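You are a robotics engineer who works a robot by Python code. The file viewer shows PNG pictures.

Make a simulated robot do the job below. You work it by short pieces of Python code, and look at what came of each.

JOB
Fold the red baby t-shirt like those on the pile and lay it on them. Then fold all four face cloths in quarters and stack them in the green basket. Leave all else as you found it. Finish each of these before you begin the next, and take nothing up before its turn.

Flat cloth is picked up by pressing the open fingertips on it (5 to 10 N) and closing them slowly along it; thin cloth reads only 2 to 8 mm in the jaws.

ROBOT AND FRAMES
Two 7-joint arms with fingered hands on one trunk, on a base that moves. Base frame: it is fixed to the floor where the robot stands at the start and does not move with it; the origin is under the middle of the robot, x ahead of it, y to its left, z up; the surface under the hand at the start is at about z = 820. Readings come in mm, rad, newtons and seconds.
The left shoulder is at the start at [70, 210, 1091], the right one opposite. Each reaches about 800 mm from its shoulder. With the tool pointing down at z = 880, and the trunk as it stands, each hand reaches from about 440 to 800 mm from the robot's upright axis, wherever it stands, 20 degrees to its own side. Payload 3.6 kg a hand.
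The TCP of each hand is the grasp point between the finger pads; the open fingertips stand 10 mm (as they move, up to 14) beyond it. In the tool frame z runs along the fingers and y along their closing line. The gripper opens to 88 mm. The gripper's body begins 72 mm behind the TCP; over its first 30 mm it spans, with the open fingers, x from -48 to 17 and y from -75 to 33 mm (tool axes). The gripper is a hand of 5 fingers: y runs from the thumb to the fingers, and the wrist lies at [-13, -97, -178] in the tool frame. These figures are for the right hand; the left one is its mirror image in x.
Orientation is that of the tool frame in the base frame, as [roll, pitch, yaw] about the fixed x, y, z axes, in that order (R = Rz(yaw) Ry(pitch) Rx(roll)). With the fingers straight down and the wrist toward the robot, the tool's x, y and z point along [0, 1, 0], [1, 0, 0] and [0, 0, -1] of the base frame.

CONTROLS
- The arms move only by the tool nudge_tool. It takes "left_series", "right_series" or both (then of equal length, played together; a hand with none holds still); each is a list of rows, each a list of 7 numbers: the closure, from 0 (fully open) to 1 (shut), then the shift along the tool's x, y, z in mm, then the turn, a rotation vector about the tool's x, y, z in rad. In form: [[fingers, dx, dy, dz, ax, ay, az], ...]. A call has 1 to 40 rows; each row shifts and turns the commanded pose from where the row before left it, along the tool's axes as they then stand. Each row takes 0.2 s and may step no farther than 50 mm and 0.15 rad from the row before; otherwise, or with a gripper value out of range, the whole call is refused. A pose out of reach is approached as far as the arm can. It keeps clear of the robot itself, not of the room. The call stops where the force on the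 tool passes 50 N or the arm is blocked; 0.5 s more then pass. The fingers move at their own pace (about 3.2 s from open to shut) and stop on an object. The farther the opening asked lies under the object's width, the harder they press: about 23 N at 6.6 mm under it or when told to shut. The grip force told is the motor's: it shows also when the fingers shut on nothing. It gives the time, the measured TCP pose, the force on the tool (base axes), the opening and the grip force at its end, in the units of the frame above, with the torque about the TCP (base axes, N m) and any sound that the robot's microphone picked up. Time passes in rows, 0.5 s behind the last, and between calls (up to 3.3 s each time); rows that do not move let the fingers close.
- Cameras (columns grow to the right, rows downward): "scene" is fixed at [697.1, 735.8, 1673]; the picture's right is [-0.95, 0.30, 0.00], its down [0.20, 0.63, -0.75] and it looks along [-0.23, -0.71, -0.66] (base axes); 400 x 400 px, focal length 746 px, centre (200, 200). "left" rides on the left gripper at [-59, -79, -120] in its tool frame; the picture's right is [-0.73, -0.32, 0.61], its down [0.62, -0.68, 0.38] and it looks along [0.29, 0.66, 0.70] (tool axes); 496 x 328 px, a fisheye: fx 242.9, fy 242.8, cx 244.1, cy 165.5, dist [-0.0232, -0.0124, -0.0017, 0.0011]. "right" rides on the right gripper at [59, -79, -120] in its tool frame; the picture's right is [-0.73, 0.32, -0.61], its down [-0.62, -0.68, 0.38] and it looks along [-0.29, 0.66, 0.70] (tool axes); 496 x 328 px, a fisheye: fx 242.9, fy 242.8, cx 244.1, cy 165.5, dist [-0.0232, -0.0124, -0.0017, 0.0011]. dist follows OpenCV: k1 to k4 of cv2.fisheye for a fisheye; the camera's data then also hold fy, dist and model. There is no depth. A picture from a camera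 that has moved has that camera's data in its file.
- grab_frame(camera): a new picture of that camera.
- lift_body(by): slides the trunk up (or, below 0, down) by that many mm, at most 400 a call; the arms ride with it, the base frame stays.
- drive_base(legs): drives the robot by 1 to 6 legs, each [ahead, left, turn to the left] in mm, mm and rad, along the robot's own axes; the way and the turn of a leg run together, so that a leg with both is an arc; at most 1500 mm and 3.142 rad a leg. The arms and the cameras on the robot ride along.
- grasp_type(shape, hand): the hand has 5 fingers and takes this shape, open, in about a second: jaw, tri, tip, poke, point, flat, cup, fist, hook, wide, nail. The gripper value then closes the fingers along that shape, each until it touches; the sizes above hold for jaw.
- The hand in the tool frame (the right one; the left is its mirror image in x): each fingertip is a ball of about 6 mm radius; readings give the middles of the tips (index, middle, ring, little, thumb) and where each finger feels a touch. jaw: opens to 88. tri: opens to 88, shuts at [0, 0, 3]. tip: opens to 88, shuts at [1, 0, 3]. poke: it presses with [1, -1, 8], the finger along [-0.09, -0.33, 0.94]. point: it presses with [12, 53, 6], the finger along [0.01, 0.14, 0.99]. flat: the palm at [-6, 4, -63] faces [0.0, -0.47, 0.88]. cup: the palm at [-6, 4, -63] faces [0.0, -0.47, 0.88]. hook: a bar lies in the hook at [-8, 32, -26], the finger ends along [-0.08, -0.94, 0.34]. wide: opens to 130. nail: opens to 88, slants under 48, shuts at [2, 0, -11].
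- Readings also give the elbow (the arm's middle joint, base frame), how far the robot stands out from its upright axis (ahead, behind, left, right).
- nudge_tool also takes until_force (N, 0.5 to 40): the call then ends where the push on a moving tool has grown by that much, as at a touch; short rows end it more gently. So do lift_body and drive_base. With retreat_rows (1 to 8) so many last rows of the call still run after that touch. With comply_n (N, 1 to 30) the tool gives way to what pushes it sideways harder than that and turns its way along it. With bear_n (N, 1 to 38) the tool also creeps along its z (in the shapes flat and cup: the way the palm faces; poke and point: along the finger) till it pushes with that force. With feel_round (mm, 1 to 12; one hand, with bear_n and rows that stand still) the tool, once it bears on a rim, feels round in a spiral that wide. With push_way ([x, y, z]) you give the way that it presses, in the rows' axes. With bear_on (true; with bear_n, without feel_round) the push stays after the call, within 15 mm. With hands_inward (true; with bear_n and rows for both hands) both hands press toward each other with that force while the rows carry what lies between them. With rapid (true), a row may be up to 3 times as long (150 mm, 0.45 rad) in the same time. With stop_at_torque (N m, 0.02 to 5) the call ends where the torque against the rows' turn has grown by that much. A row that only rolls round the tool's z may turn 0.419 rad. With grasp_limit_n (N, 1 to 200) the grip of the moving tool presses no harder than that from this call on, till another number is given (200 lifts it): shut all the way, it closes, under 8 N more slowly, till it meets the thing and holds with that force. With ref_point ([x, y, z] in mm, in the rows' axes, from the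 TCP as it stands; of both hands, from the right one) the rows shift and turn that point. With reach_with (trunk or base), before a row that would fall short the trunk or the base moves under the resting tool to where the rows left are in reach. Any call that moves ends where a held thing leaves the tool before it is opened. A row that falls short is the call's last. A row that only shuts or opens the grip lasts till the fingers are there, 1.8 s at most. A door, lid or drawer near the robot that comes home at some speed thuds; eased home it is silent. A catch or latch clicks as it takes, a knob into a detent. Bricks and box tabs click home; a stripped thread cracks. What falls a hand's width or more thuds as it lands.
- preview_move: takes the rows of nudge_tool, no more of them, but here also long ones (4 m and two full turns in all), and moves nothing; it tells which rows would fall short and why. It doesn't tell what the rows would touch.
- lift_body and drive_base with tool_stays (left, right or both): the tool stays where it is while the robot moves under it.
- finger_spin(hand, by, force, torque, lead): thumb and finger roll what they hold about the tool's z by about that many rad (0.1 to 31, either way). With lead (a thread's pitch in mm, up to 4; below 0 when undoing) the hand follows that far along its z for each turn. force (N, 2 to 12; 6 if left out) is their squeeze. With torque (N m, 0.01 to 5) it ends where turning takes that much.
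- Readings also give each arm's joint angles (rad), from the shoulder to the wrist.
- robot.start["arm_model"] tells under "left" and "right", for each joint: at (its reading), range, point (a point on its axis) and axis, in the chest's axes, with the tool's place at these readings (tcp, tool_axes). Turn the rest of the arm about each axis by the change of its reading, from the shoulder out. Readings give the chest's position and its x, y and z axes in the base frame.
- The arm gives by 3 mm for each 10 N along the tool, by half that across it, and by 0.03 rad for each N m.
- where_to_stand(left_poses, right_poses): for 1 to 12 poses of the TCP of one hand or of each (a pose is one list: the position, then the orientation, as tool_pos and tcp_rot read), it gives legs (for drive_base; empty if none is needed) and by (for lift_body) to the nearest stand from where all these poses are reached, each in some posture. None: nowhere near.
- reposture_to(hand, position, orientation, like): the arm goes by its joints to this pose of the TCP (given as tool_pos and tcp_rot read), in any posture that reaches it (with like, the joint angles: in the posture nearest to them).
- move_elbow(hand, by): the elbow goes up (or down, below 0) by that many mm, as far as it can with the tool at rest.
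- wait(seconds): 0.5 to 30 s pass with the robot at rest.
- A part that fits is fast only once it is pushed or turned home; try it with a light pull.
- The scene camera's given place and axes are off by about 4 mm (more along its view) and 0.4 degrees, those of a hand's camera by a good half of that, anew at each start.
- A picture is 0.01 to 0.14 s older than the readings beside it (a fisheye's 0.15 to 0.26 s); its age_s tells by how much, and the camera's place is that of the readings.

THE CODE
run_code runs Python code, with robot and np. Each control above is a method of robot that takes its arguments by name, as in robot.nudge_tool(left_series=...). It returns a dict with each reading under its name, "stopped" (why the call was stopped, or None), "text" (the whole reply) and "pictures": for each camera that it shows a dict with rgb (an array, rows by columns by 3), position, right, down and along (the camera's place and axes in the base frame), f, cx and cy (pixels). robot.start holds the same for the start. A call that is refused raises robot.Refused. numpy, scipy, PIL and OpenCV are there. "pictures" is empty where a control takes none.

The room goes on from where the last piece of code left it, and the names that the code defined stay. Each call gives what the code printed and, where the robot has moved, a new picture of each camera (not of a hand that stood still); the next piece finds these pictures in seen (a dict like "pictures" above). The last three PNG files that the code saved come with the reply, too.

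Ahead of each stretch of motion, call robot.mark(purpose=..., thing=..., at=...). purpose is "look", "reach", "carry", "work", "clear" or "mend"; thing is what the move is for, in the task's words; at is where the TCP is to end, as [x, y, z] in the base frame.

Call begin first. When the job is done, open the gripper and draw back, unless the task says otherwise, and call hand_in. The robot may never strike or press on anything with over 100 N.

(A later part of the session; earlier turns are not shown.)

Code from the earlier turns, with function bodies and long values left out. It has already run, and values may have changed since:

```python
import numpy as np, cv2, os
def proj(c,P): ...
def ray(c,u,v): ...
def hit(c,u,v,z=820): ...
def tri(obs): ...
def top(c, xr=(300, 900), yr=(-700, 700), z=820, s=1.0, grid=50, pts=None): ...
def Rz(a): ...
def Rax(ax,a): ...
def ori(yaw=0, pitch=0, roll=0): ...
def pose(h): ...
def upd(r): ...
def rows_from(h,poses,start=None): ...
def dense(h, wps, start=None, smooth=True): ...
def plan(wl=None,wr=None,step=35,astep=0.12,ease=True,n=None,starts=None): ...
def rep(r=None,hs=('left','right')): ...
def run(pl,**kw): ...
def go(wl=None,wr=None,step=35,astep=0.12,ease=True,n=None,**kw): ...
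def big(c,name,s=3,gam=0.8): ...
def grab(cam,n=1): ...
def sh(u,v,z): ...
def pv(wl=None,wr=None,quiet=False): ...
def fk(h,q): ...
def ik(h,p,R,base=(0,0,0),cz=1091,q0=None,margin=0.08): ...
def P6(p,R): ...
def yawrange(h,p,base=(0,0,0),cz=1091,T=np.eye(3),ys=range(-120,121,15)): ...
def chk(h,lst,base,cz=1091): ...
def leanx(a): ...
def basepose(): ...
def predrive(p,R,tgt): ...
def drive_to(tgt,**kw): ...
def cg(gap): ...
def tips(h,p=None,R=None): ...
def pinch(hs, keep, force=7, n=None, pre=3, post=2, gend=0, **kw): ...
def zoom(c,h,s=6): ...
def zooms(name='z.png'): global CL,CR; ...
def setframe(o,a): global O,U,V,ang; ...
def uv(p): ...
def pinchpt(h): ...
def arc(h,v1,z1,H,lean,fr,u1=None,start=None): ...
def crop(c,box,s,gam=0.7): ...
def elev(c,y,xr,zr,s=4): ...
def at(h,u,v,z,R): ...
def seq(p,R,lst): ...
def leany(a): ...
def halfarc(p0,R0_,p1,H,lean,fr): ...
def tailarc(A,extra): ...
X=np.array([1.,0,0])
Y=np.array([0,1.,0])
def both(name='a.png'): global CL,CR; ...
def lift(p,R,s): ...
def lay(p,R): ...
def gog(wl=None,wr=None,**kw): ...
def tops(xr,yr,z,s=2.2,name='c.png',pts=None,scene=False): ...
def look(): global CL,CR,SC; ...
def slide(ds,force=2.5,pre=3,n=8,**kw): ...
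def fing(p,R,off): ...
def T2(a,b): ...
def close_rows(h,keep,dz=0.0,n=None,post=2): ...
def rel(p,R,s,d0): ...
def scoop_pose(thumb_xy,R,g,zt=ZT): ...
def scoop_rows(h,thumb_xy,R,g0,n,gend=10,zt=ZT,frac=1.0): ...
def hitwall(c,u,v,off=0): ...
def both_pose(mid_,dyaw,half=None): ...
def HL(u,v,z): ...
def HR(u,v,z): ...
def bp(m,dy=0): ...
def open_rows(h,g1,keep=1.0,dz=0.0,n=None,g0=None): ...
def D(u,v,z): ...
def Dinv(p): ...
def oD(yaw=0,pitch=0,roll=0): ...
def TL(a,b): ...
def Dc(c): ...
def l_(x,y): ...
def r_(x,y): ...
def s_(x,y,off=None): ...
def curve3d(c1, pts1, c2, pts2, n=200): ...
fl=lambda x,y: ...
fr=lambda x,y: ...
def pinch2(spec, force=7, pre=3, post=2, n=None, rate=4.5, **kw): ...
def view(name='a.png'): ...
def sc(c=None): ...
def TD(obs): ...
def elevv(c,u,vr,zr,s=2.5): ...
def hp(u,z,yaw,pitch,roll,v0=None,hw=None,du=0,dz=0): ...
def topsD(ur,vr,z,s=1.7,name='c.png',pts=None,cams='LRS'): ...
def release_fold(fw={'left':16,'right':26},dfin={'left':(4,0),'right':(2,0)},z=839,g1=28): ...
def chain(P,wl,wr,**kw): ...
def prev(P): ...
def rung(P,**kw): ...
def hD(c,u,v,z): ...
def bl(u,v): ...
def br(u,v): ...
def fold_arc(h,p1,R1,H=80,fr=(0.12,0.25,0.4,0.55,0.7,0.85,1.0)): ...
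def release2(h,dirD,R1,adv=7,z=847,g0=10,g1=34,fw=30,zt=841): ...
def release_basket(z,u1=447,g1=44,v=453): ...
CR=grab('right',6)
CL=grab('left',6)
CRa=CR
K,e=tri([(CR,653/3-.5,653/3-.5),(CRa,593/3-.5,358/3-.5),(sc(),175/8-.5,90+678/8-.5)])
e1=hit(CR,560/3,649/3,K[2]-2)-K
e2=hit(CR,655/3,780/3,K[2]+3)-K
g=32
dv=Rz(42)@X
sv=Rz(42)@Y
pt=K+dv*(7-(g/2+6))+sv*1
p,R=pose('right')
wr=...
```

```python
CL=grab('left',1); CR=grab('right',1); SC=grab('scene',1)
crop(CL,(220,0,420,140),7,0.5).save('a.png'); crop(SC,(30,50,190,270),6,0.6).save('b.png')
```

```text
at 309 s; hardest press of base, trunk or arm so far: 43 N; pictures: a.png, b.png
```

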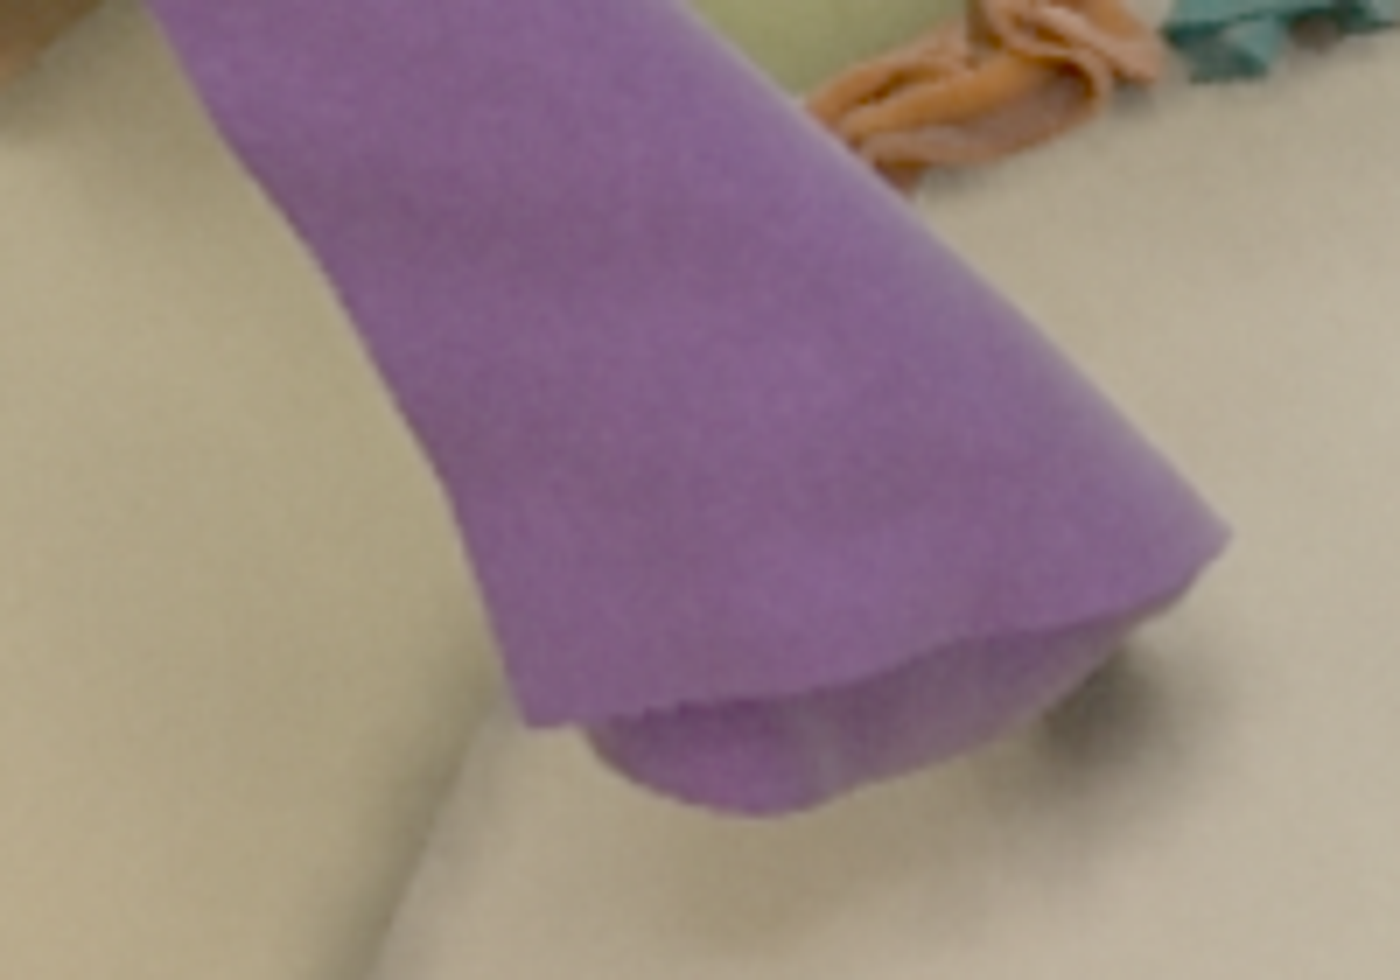

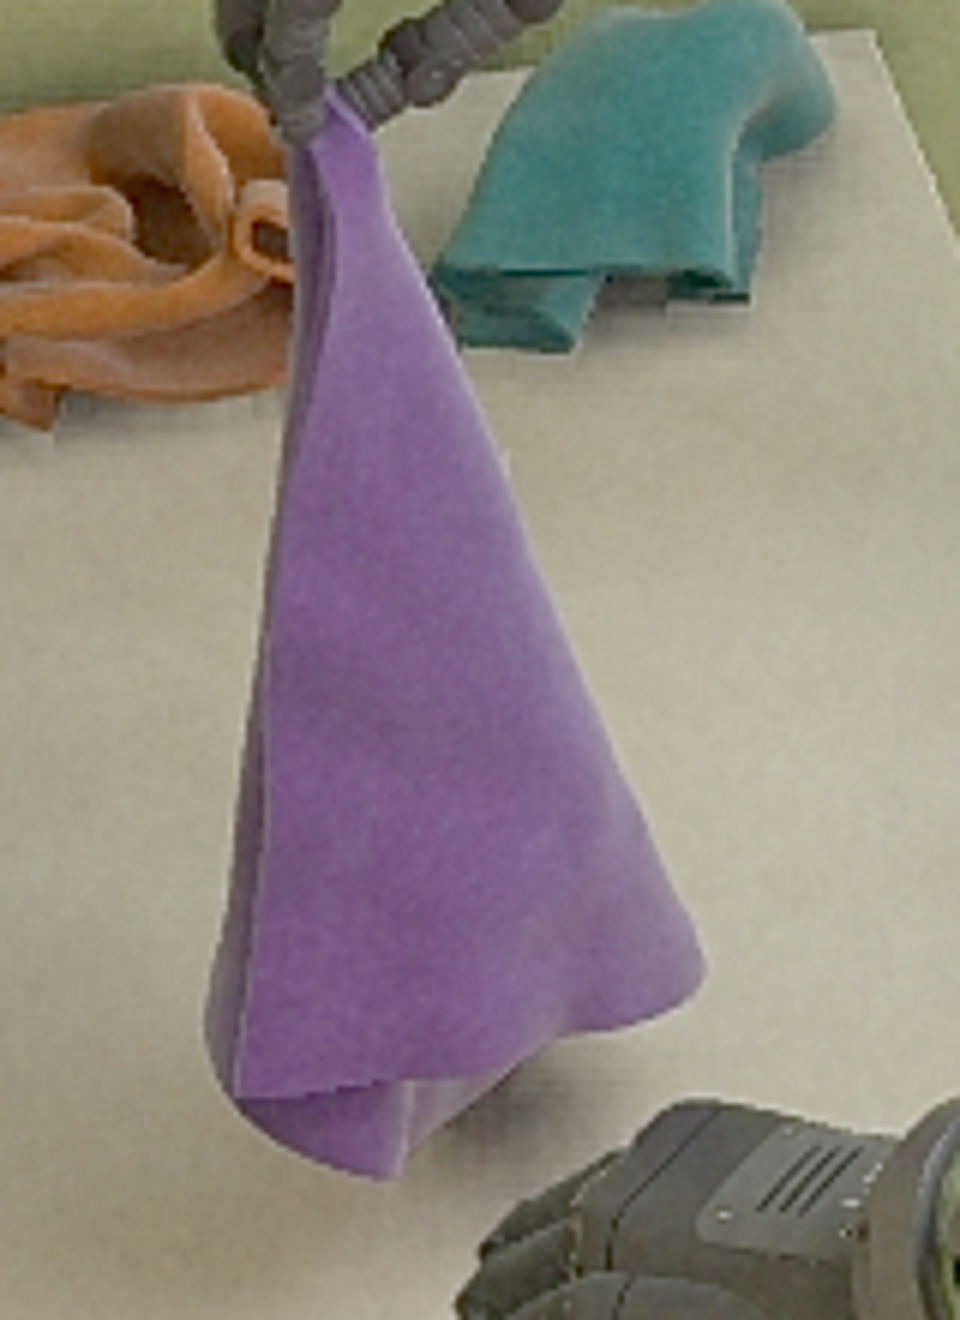

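```python
fl=lambda x,y:(220+x/7-.5,y/7-.5); fs=lambda x,y:(30+x/6-.5,50+y/6-.5)
Lc,e=tri([(CL,*fl(528,727)),(sc(),*fs(238,1097))]); print(Lc,Dinv(Lc),e)
print('edge up'); curve3d(CL,[fl(*p) for p in [(500,640),(450,490),(330,280),(220,130)]],sc(),[fs(*p) for p in [(238,1097),(250,970),(268,820),(272,640),(300,400),(335,260)]])
print('lower edge'); curve3d(CL,[fl(*p) for p in [(660,710),(800,693),(960,640),(1130,610)]],sc(),[fs(*p) for p in [(238,1097),(400,1082),(480,1075),(550,1040),(640,1022),(700,985)]])
print('behind',tri([(CL,*fl(770,818)),(sc(),*fs(390,1178))]),tri([(CL,*fl(590,740)),(sc(),*fs(210,1040))]))
```

```text
[638.77961208 -56.33747369 927.95400925] [641.15348055 -11.6412252  927.95400925] [0.2, 0.2]
edge up
[291.  91.] [[634.0, -61.0, 945.0]]
[284.  70.] [[626.0, -70.0, 975.0]]
[267.  40.] [[618.0, -73.0, 1020.0]]
[251.  18.] [[613.0, -73.0, 1053.0]]
lower edge
[314. 101.] [[624.0, -74.0, 909.0]]
[334.  98.] [[600.0, -84.0, 896.0]]
[357.  91.] [[562.0, -83.0, 898.0]]
[381.  87.] [[533.0, -107.0, 877.0]]
behind (array([605.53598937, -56.34051084, 890.17813138]), [0.4, 0.4]) (array([642.59701428, -82.17312479, 912.37066738]), [9.0, 9.0])
at 309 s; hardest press of base, trunk or arm so far: 43 N; pictures: none, as the robot has not moved
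```

```python
pr,Rr=pose('right'); pr1=pr+[0,0,12]; Rr1=Rz(45)@Rr
Lp=pr1+Rz(45)@(Lc-pr); print(Lp)
Rg=ori(-25,8,-65); pre=Lp-Rg[:,2]*70+[0,0,0]
print(Rg[:,2],pre)
chk('left',[(pre,Rg),(Lp,Rg)],basepose())
wl=[(pre,Rg,cg(44))]; wr=[(pr1,Rr1,None)]
robot.mark(purpose='reach',thing='second corner of the purple face cloth',at=[float(v) for v in Lp])
gog(wl,wr,step=25,astep=0.1)
robot.wait(seconds=0.5)
CL=grab('left',1); CR=grab('right',1); SC=grab('scene',1)
big(CL,'a.png',3,0.5); crop(SC,(0,50,220,320),4.5,0.6).save('b.png')
```

```text
[579.2250757  -33.88515687 939.95400925]
[-0.32971583 -0.84625098 -0.41850537] [602.30518388  25.35241193 969.24938514]
   left [602.  25. 969.] err 0.0 0.000 q [ 0.95  0.96 -0.93  1.64  2.29 -0.77  0.09] elbow [324. 364. 992.] wrist [ 578.  221. 1019.]
   left [579. -34. 940.] err 0.0 0.000 q [ 0.93  0.9  -1.03  1.75  2.16 -0.58  0.18] elbow [332. 351. 978.] wrist [555. 161. 990.]
t 312.4 stopped: None
  left [603.3, 25.0, 969.2] [2.82 1.11 0.85] F [3.1, -0.2, 1.1] gap 43.4 grip 0.2
  right [581.6, -118.8, 1169.7] [2.56 0.   2.46] F [0.9, -0.8, -1.9] gap 8.3 grip 12.6
   left joints allow a turn about the tool's z of: [1.047, -1.92] | right joints allow a turn about the tool's z of: [0.0, -1.396] | hardest press of base, trunk or arm so far: 43 N | stops so far: 1
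at 313 s; hardest press of base, trunk or arm so far: 43 N; pictures: scene, right, left, a.png, b.png
```

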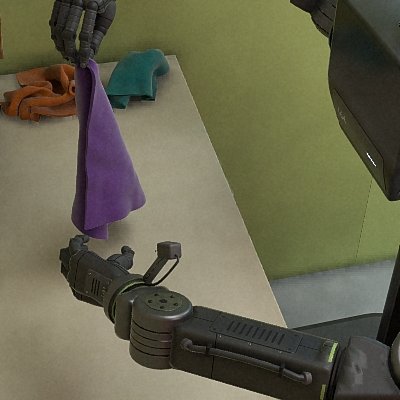

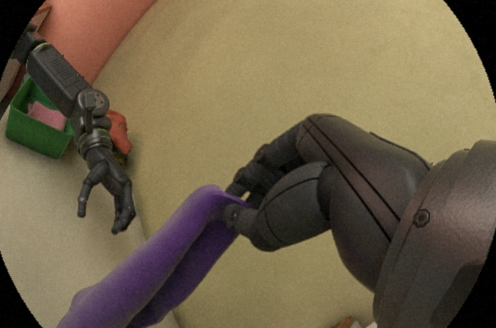

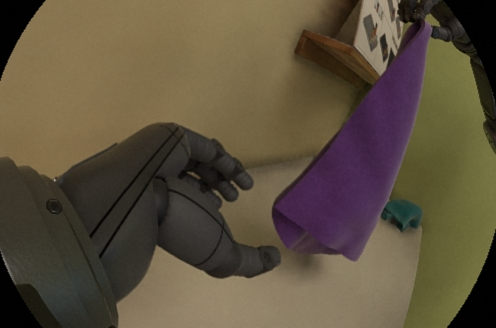

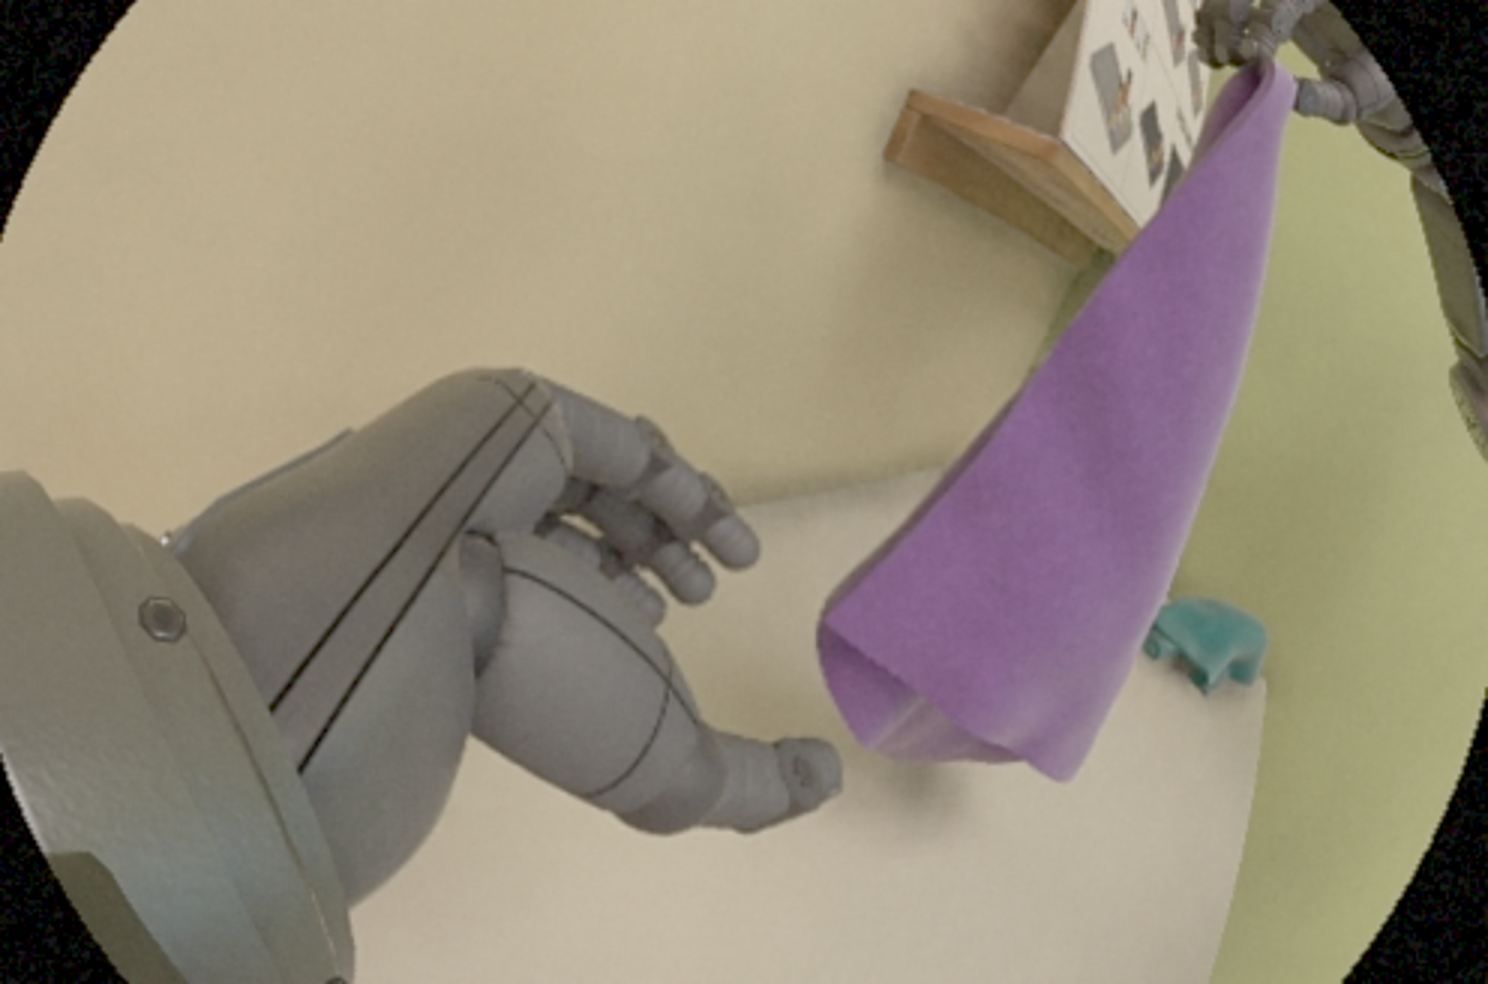

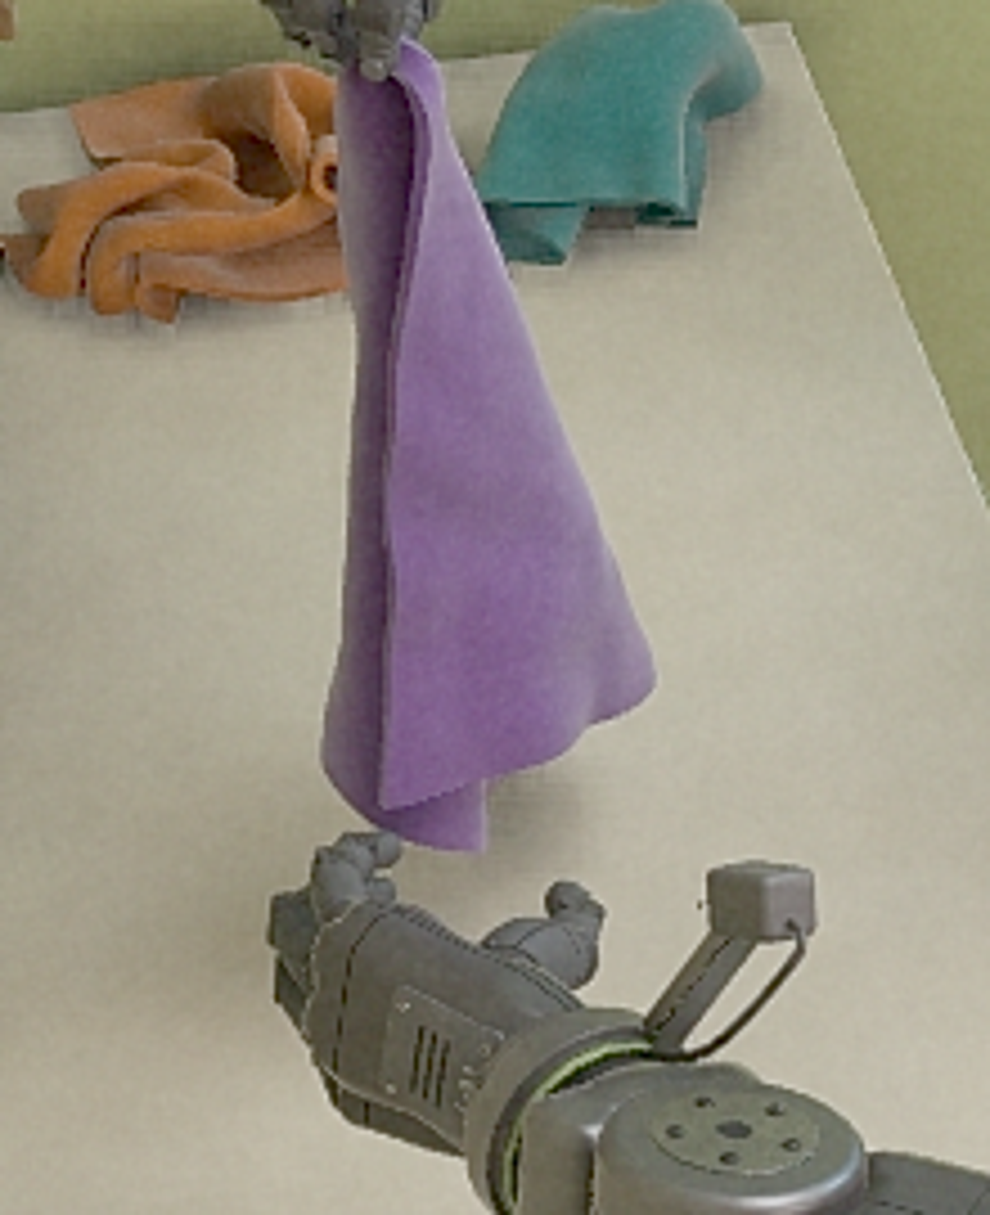

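```python
CL=grab('left',1); CR=grab('right',1); SC=grab('scene',1)
crop(CL,(250,150,380,280),7,0.45).save('a.png'); crop(SC,(50,160,160,260),9,0.5).save('b.png'); crop(CR,(20,180,260,328),5,0.45).save('c.png')
```

```text
at 313 s; hardest press of base, trunk or arm so far: 43 N; pictures: a.png, b.png, c.png
```

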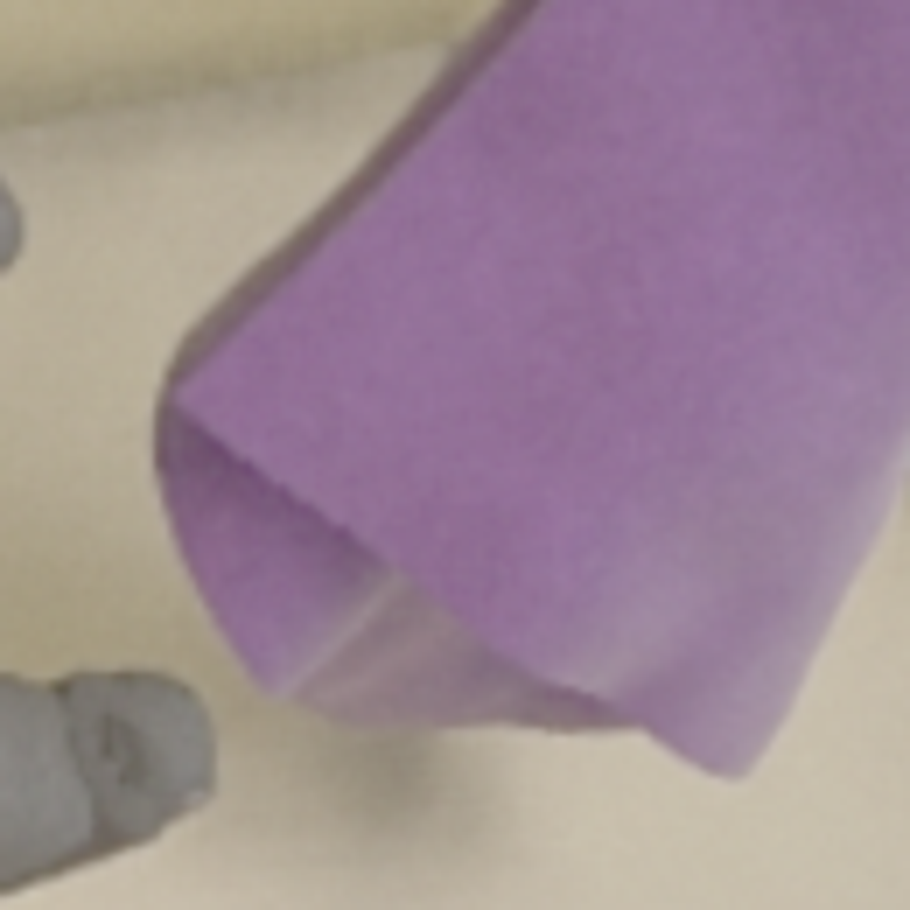

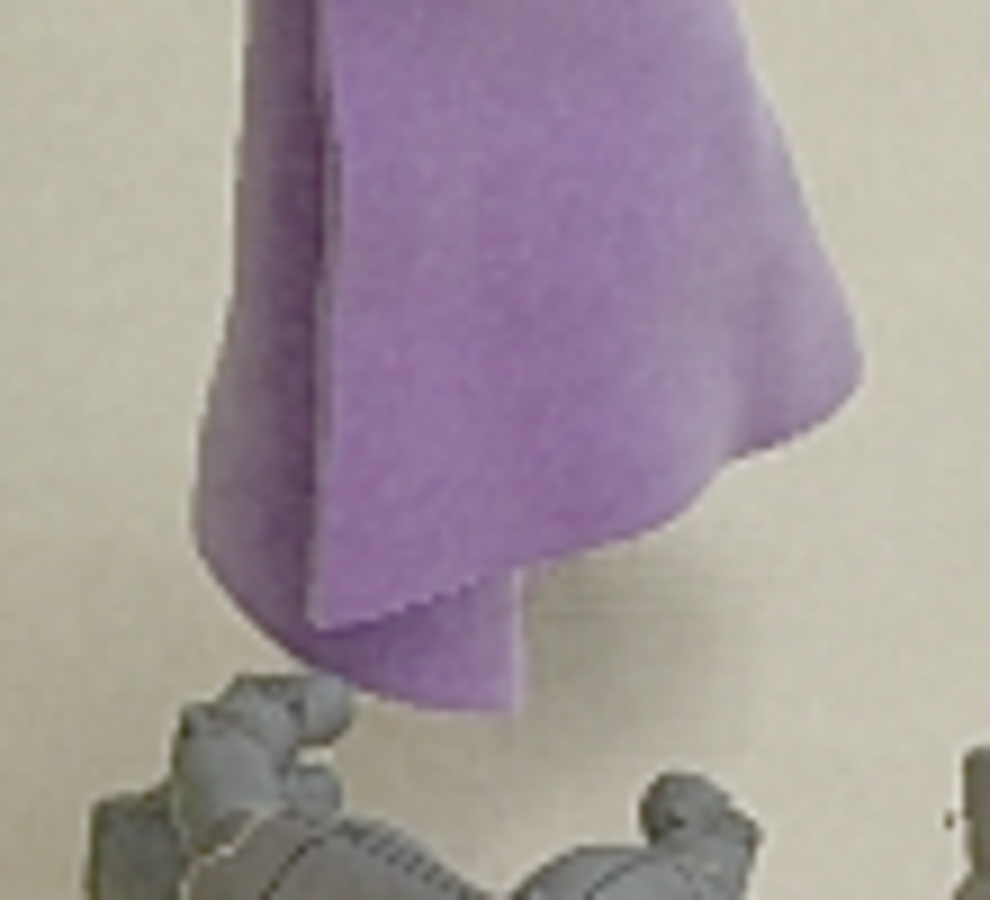

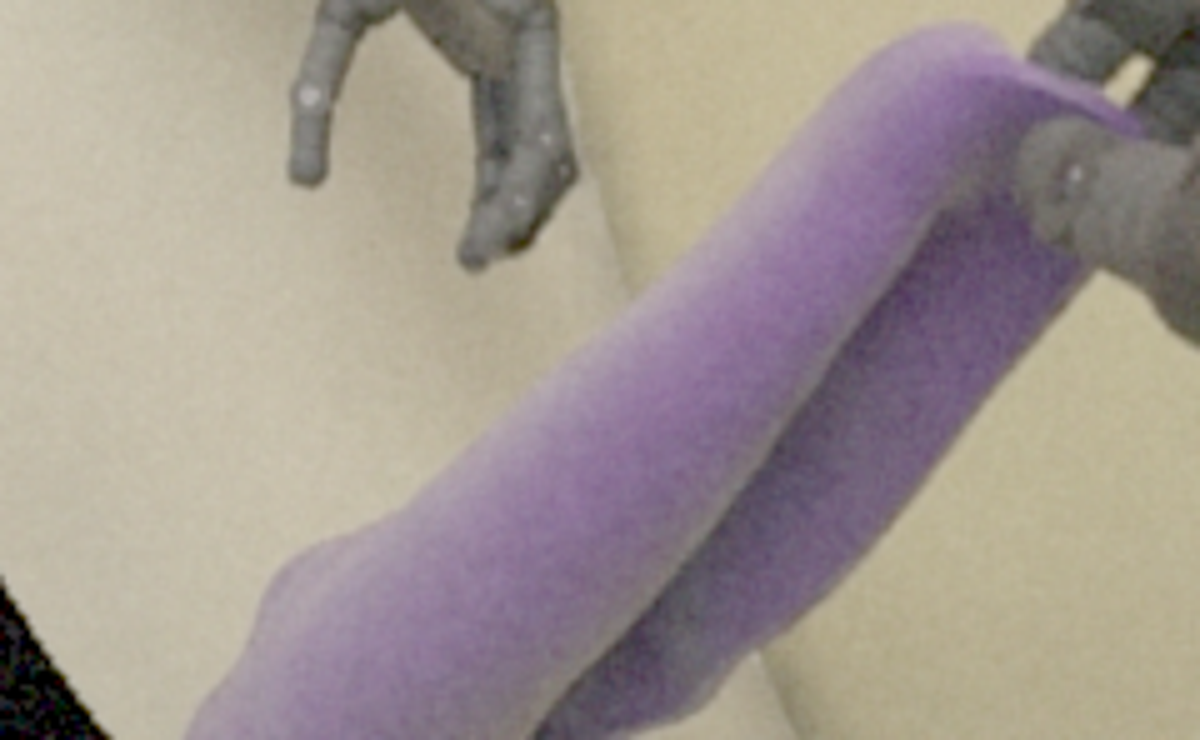

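```python
fl=lambda x,y:(250+x/7-.5,150+y/7-.5); fs=lambda x,y:(50+x/9-.5,160+y/9-.5)
Lc,e=tri([(CL,*fl(176,400)),(sc(),*fs(313,630))]); print(Lc,e)
print('edge up'); curve3d(CL,[fl(*p) for p in [(260,315),(380,190),(500,55)]],sc(),[fs(*p) for p in [(313,630),(322,450),(328,300),(335,170),(325,0)]])
print('lower edge'); curve3d(CL,[fl(*p) for p in [(270,475),(390,565),(520,660),(600,700)]],sc(),[fs(*p) for p in [(313,630),(420,605),(520,568),(660,530),(730,465),(800,430)]])
print('fold tip',tri([(CL,*fl(272,695)),(sc(),*fs(512,712))]))
print('fold rim'); curve3d(CL,[fl(*p) for p in [(220,620),(180,540),(158,460)]],sc(),[fs(*p) for p in [(512,712),(420,700),(330,675),(260,625),(205,560),(192,520)]])
print(Lc-pose('left')[0],pose('left')[1].T@(Lc-pose('left')[0]))
```

```text
[617.07743862 -53.77645327 930.31340699] [0.3, 0.3]
edge up
[287. 194.] [[614.0, -58.0, 948.0]]
[304. 177.] [[609.0, -63.0, 971.0]]
[321. 157.] [[605.0, -67.0, 995.0]]
lower edge
[288. 217.] [[599.0, -53.0, 932.0]]
[305. 230.] [[579.0, -62.0, 926.0]]
[324. 244.] [[556.0, -69.0, 923.0]]
[335. 250.] [[541.0, -91.0, 912.0]]
fold tip (array([584.04913214, -75.98974779, 881.64928326]), [0.6, 0.6])
fold rim
[281. 238.] [[590.0, -35.0, 921.0], [591.0, -39.0, 918.0], [592.0, -43.0, 914.0], [592.0, -48.0, 911.0], [593.0, -52.0, 907.0], [596.0, -63.0, 898.0], [597.0, -68.0, 894.0], [597.0, -72.0, 890.0], [598.0, -77.0, 887.0]]
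[275. 227.] [[593.0, -8.0, 948.0], [595.0, -12.0, 944.0], [596.0, -17.0, 941.0], [597.0, -21.0, 937.0], [598.0, -26.0, 934.0], [599.0, -30.0, 930.0], [601.0, -36.0, 925.0], [603.0, -46.0, 918.0]]
[272. 215.] [[595.0, 10.0, 966.0], [597.0, 5.0, 963.0], [599.0, -2.0, 957.0], [602.0, -12.0, 950.0], [603.0, -16.0, 947.0], [617.0, -60.0, 916.0]]
[ 13.77743862 -78.77645327 -38.88659301] [12.86099559 39.64561729 78.55274879]
at 313 s; hardest press of base, trunk or arm so far: 43 N; pictures: none, as the robot has not moved
```

```python
pr,Rr=pose('right'); pr1=pr+[10,0,30]; Rr1=Rz(25)@Rr
Rg=ori(-22,8,-68)
wl=[((585,35,990),Rg,cg(36))]; wr=[(pr1,Rr1,None)]
gog(wl,wr,step=10,astep=0.06)
robot.wait(seconds=1.0)
CL=grab('left',1); CR=grab('right',1); SC=grab('scene',1)
crop(CL,(230,130,400,300),6,0.45).save('a.png'); crop(SC,(50,140,170,260),8,0.5).save('b.png')
```

```text
t 315.5 stopped: None
  left [584.5, 35.0, 990.2] [2.78 1.16 0.86] F [4.5, -0.8, 0.2] gap 35.9 grip 0.1
  right [591.9, -118.5, 1199.5] [ 2.57 -0.    2.9 ] F [1.2, -0.4, -2.6] gap 8.3 grip 12.3
   left joints allow a turn about the tool's z of: [1.222, -1.92] | right joints allow a turn about the tool's z of: [2.618, -0.524] | hardest press of base, trunk or arm so far: 43 N | stops so far: 1
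at 317 s; hardest press of base, trunk or arm so far: 43 N; pictures: scene, right, left, a.png, b.png
```

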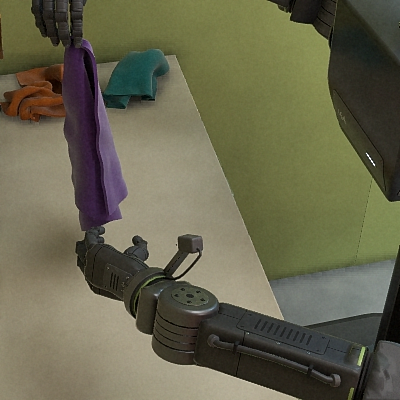

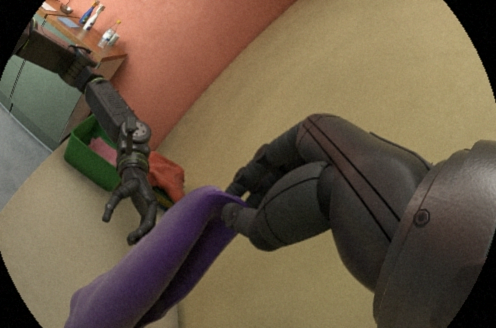

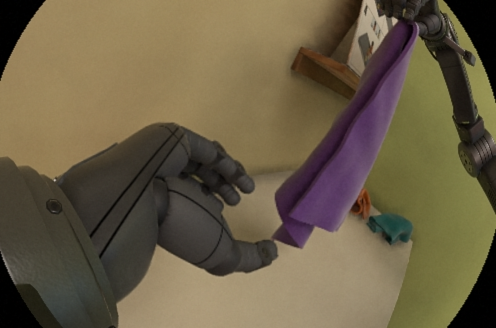

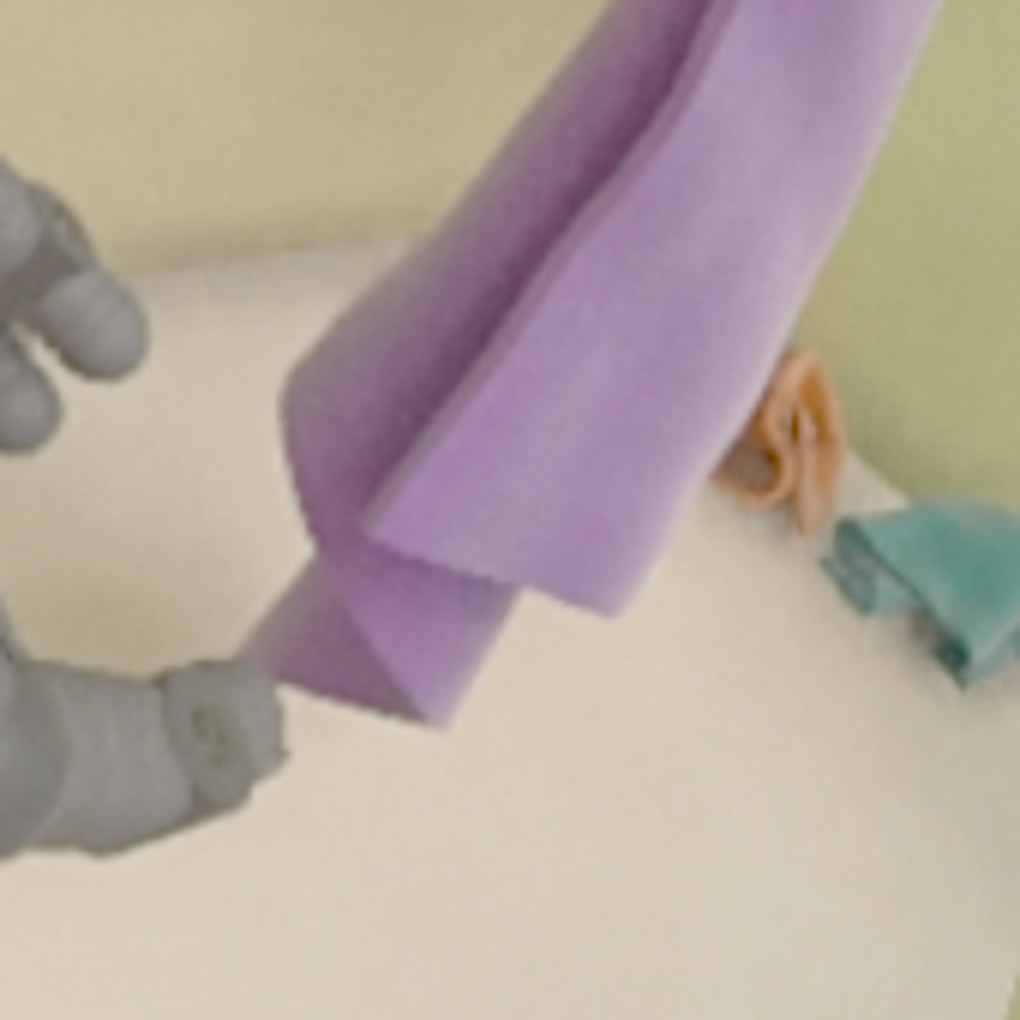

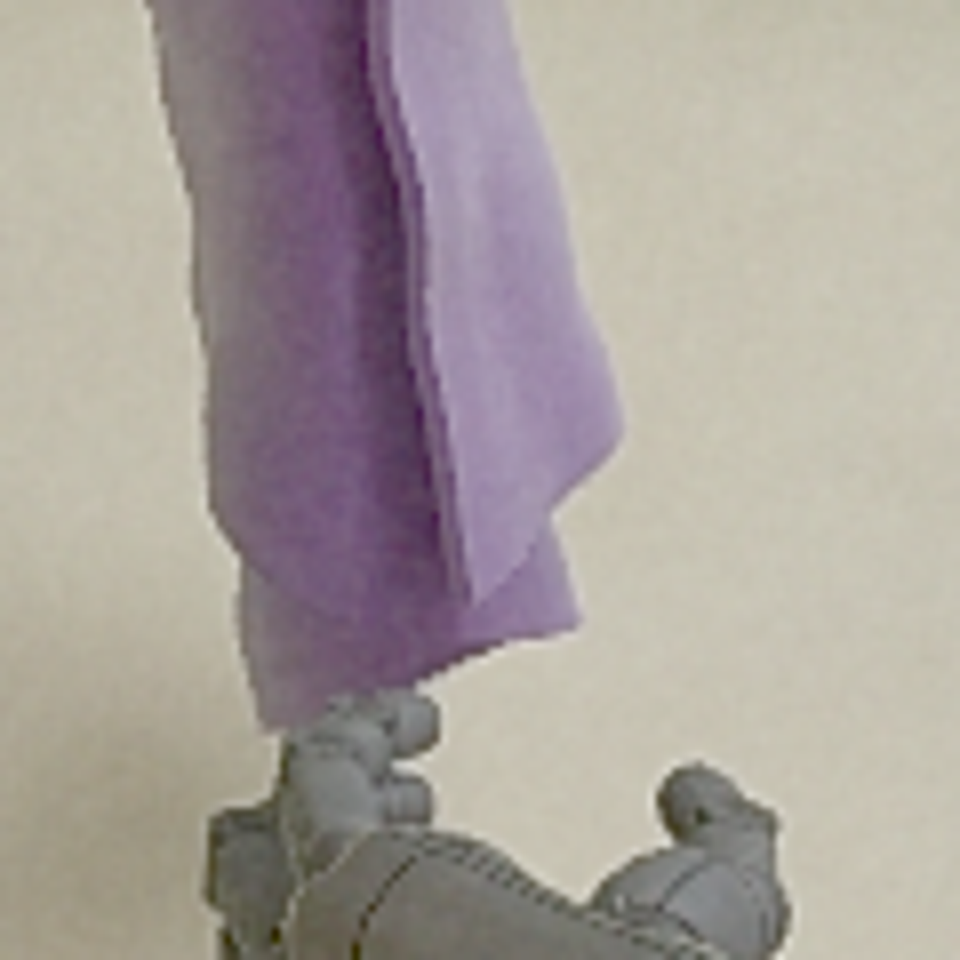

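```python
fl=lambda x,y:(230+x/6-.5,130+y/6-.5); fs=lambda x,y:(50+x/8-.5,140+y/8-.5)
Lc,e=tri([(CL,*fl(368,535)),(sc(),*fs(468,603))]); print(Lc,e)
print('edge up'); curve3d(CL,[fl(*p) for p in [(440,430),(540,280),(660,130)]],sc(),[fs(*p) for p in [(468,603),(445,470),(420,330),(410,190),(380,70),(375,0)]])
print('lower edge'); curve3d(CL,[fl(*p) for p in [(440,565),(520,588),(615,615)]],sc(),[fs(*p) for p in [(468,603),(520,565),(550,515),(625,445)]])
CL=grab('left',1); SC=grab('scene',1)
crop(CL,(230,130,400,300),6,0.45).save('a.png'); crop(SC,(50,140,170,260),8,0.5).save('b.png')
```

```text
[581.41659382 -48.58581928 953.93152084] [0.7, 0.7]
edge up
[303. 201.] [[582.0, -54.0, 975.0]]
[320. 176.] [[583.0, -58.0, 1004.0]]
[340. 151.] [[581.0, -67.0, 1033.0]]
lower edge
[303. 224.] [[569.0, -56.0, 955.0]]
[316. 228.] [[558.0, -71.0, 953.0]]
[332. 232.] [[544.0, -83.0, 954.0]]
at 320 s; hardest press of base, trunk or arm so far: 43 N; pictures: a.png, b.png
```

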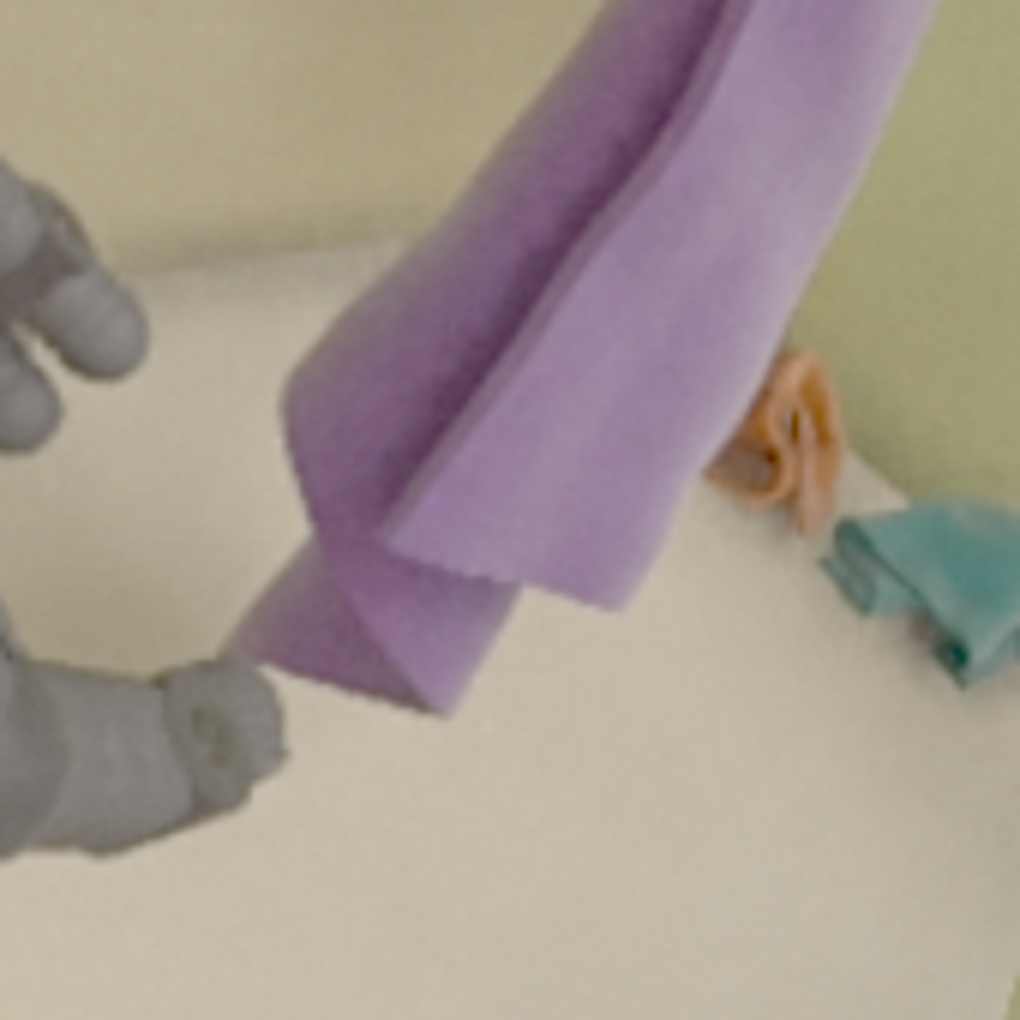

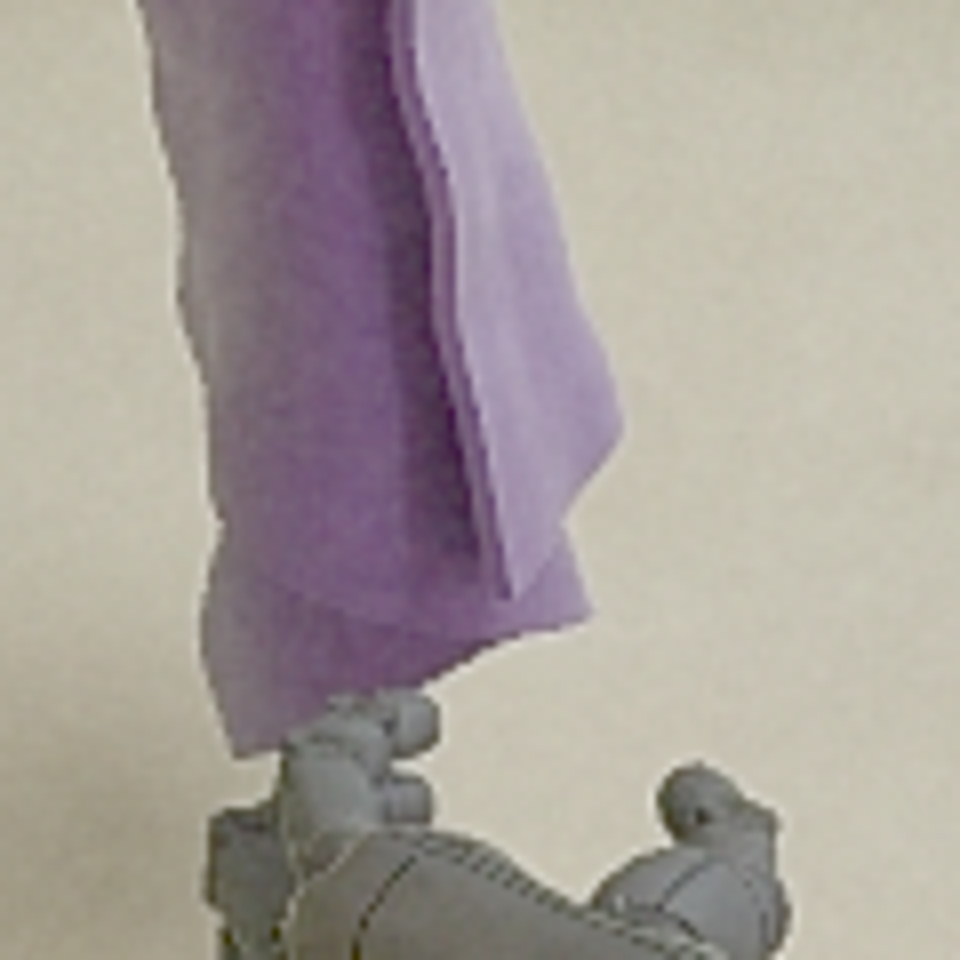

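```python
Lc2,e=tri([(CL,*fl(385,542)),(sc(),*fs(510,598))]); print(Lc2,e)
Lm=(Lc+Lc2)/2; Rg=ori(-32,8,-68); dv=np.array([-0.56,-0.83,0])
tg=Lm+dv*15+np.array([0,-2,12])-Rg[:,1]*3; print(tg)
robot.mark(purpose='reach',thing='second corner of the purple face cloth',at=[float(v) for v in tg])
gog([(tg-dv*45+[0,0,8],Rg,cg(32)),(tg,Rg,cg(32))],None,step=16)
CL=grab('left',1); SC=grab('scene',1); CR=grab('right',1)
crop(CL,(170,110,370,310),5,0.45).save('a.png'); crop(SC,(50,140,170,260),8,0.5).save('b.png')
```

```text
[575.69612291 -38.23688062 961.96572325] [0.1, 0.1]
[567.63697352 -56.28706357 969.53110274]
t 322.5 stopped: None
  left [567.3, -55.9, 969.7] [2.79 1.17 0.69] F [4.0, 0.0, 0.4] gap 32.0 grip 0.0
   left joints allow a turn about the tool's z of: [1.222, -2.094] | hardest press of base, trunk or arm so far: 43 N | stops so far: 1
at 323 s; hardest press of base, trunk or arm so far: 43 N; pictures: scene, left, a.png, b.png
```

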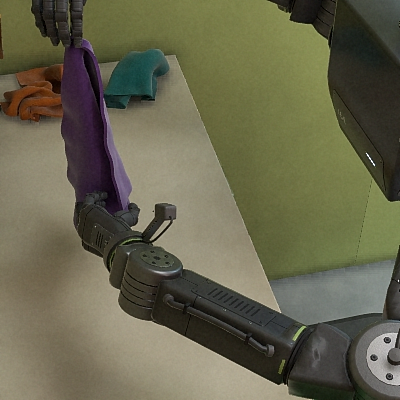

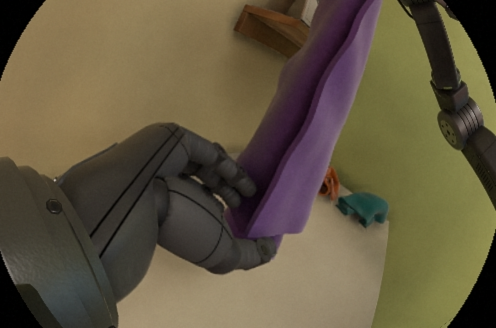

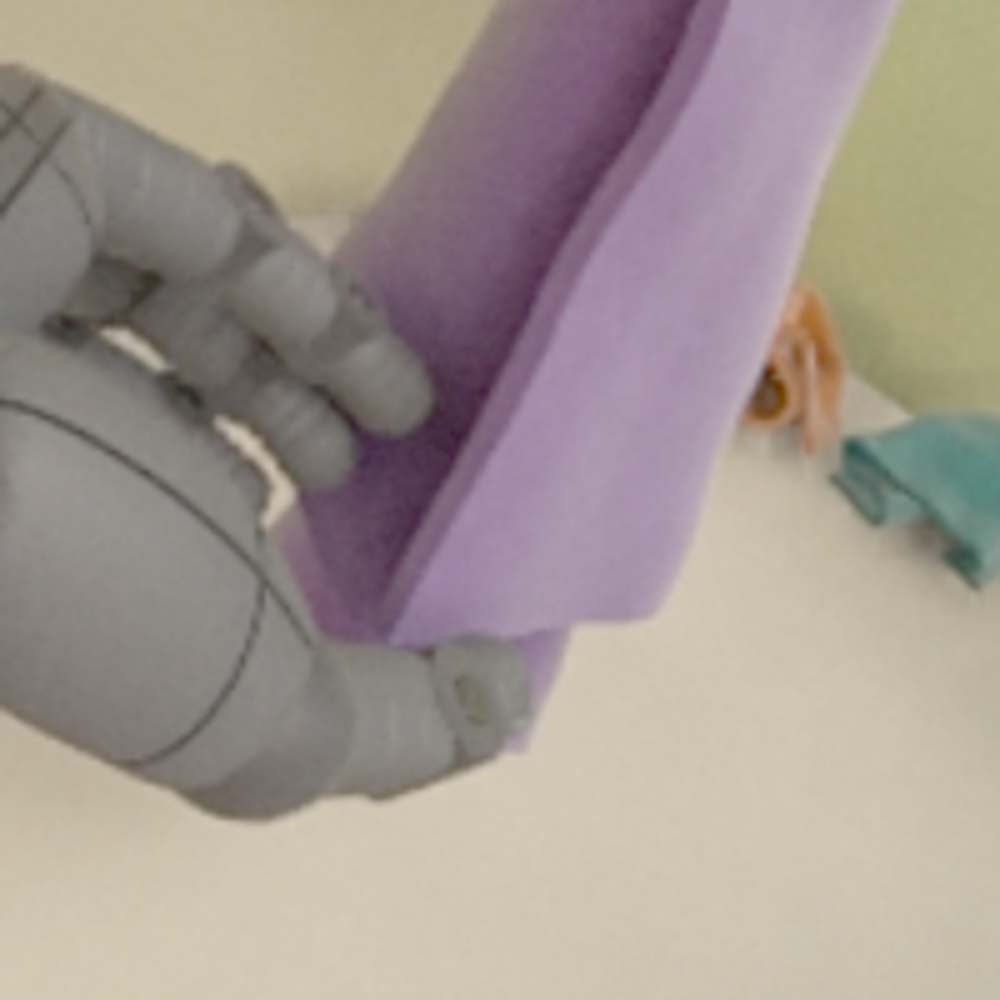

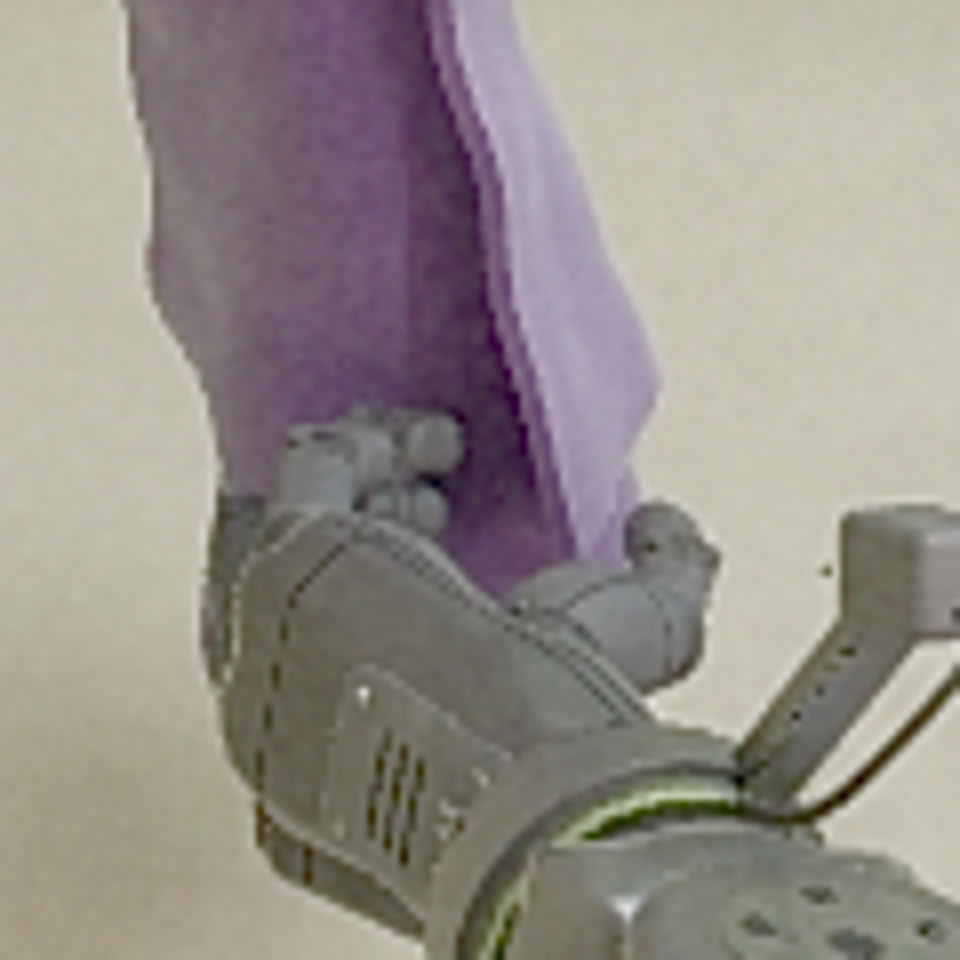

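```python
p,R=pose('left'); q=p+dv*4+[0,0,3]-R[:,1]*3
rows=[(p+(q-p)*min(1,i/3),R,min(1,cg(32*(1-i/6)))) for i in range(1,7)]; rows+=[rows[-1]]
robot.mark(purpose='work',thing='pinch the second corner of the purple face cloth',at=[float(v) for v in q])
run({'left':rows},grasp_limit_n=13)
CL=grab('left',1); SC=grab('scene',1); CR=grab('right',1)
crop(CL,(170,110,370,310),5,0.45).save('a.png')
```

```text
t 325.8 stopped: None
  left [562.9, -57.2, 971.7] [2.79 1.17 0.69] F [4.1, 0.7, 0.3] gap 7.7 grip 13.1
   left_mean force: [4.22, 0.1, 0.35] | right_mean force: [1.31, -0.52, -2.54] | left joints allow a turn about the tool's z of: [1.222, -2.094] | hardest press of base, trunk or arm so far: 43 N | stops so far: 1
at 326 s; hardest press of base, trunk or arm so far: 43 N; pictures: scene, left, a.png
```

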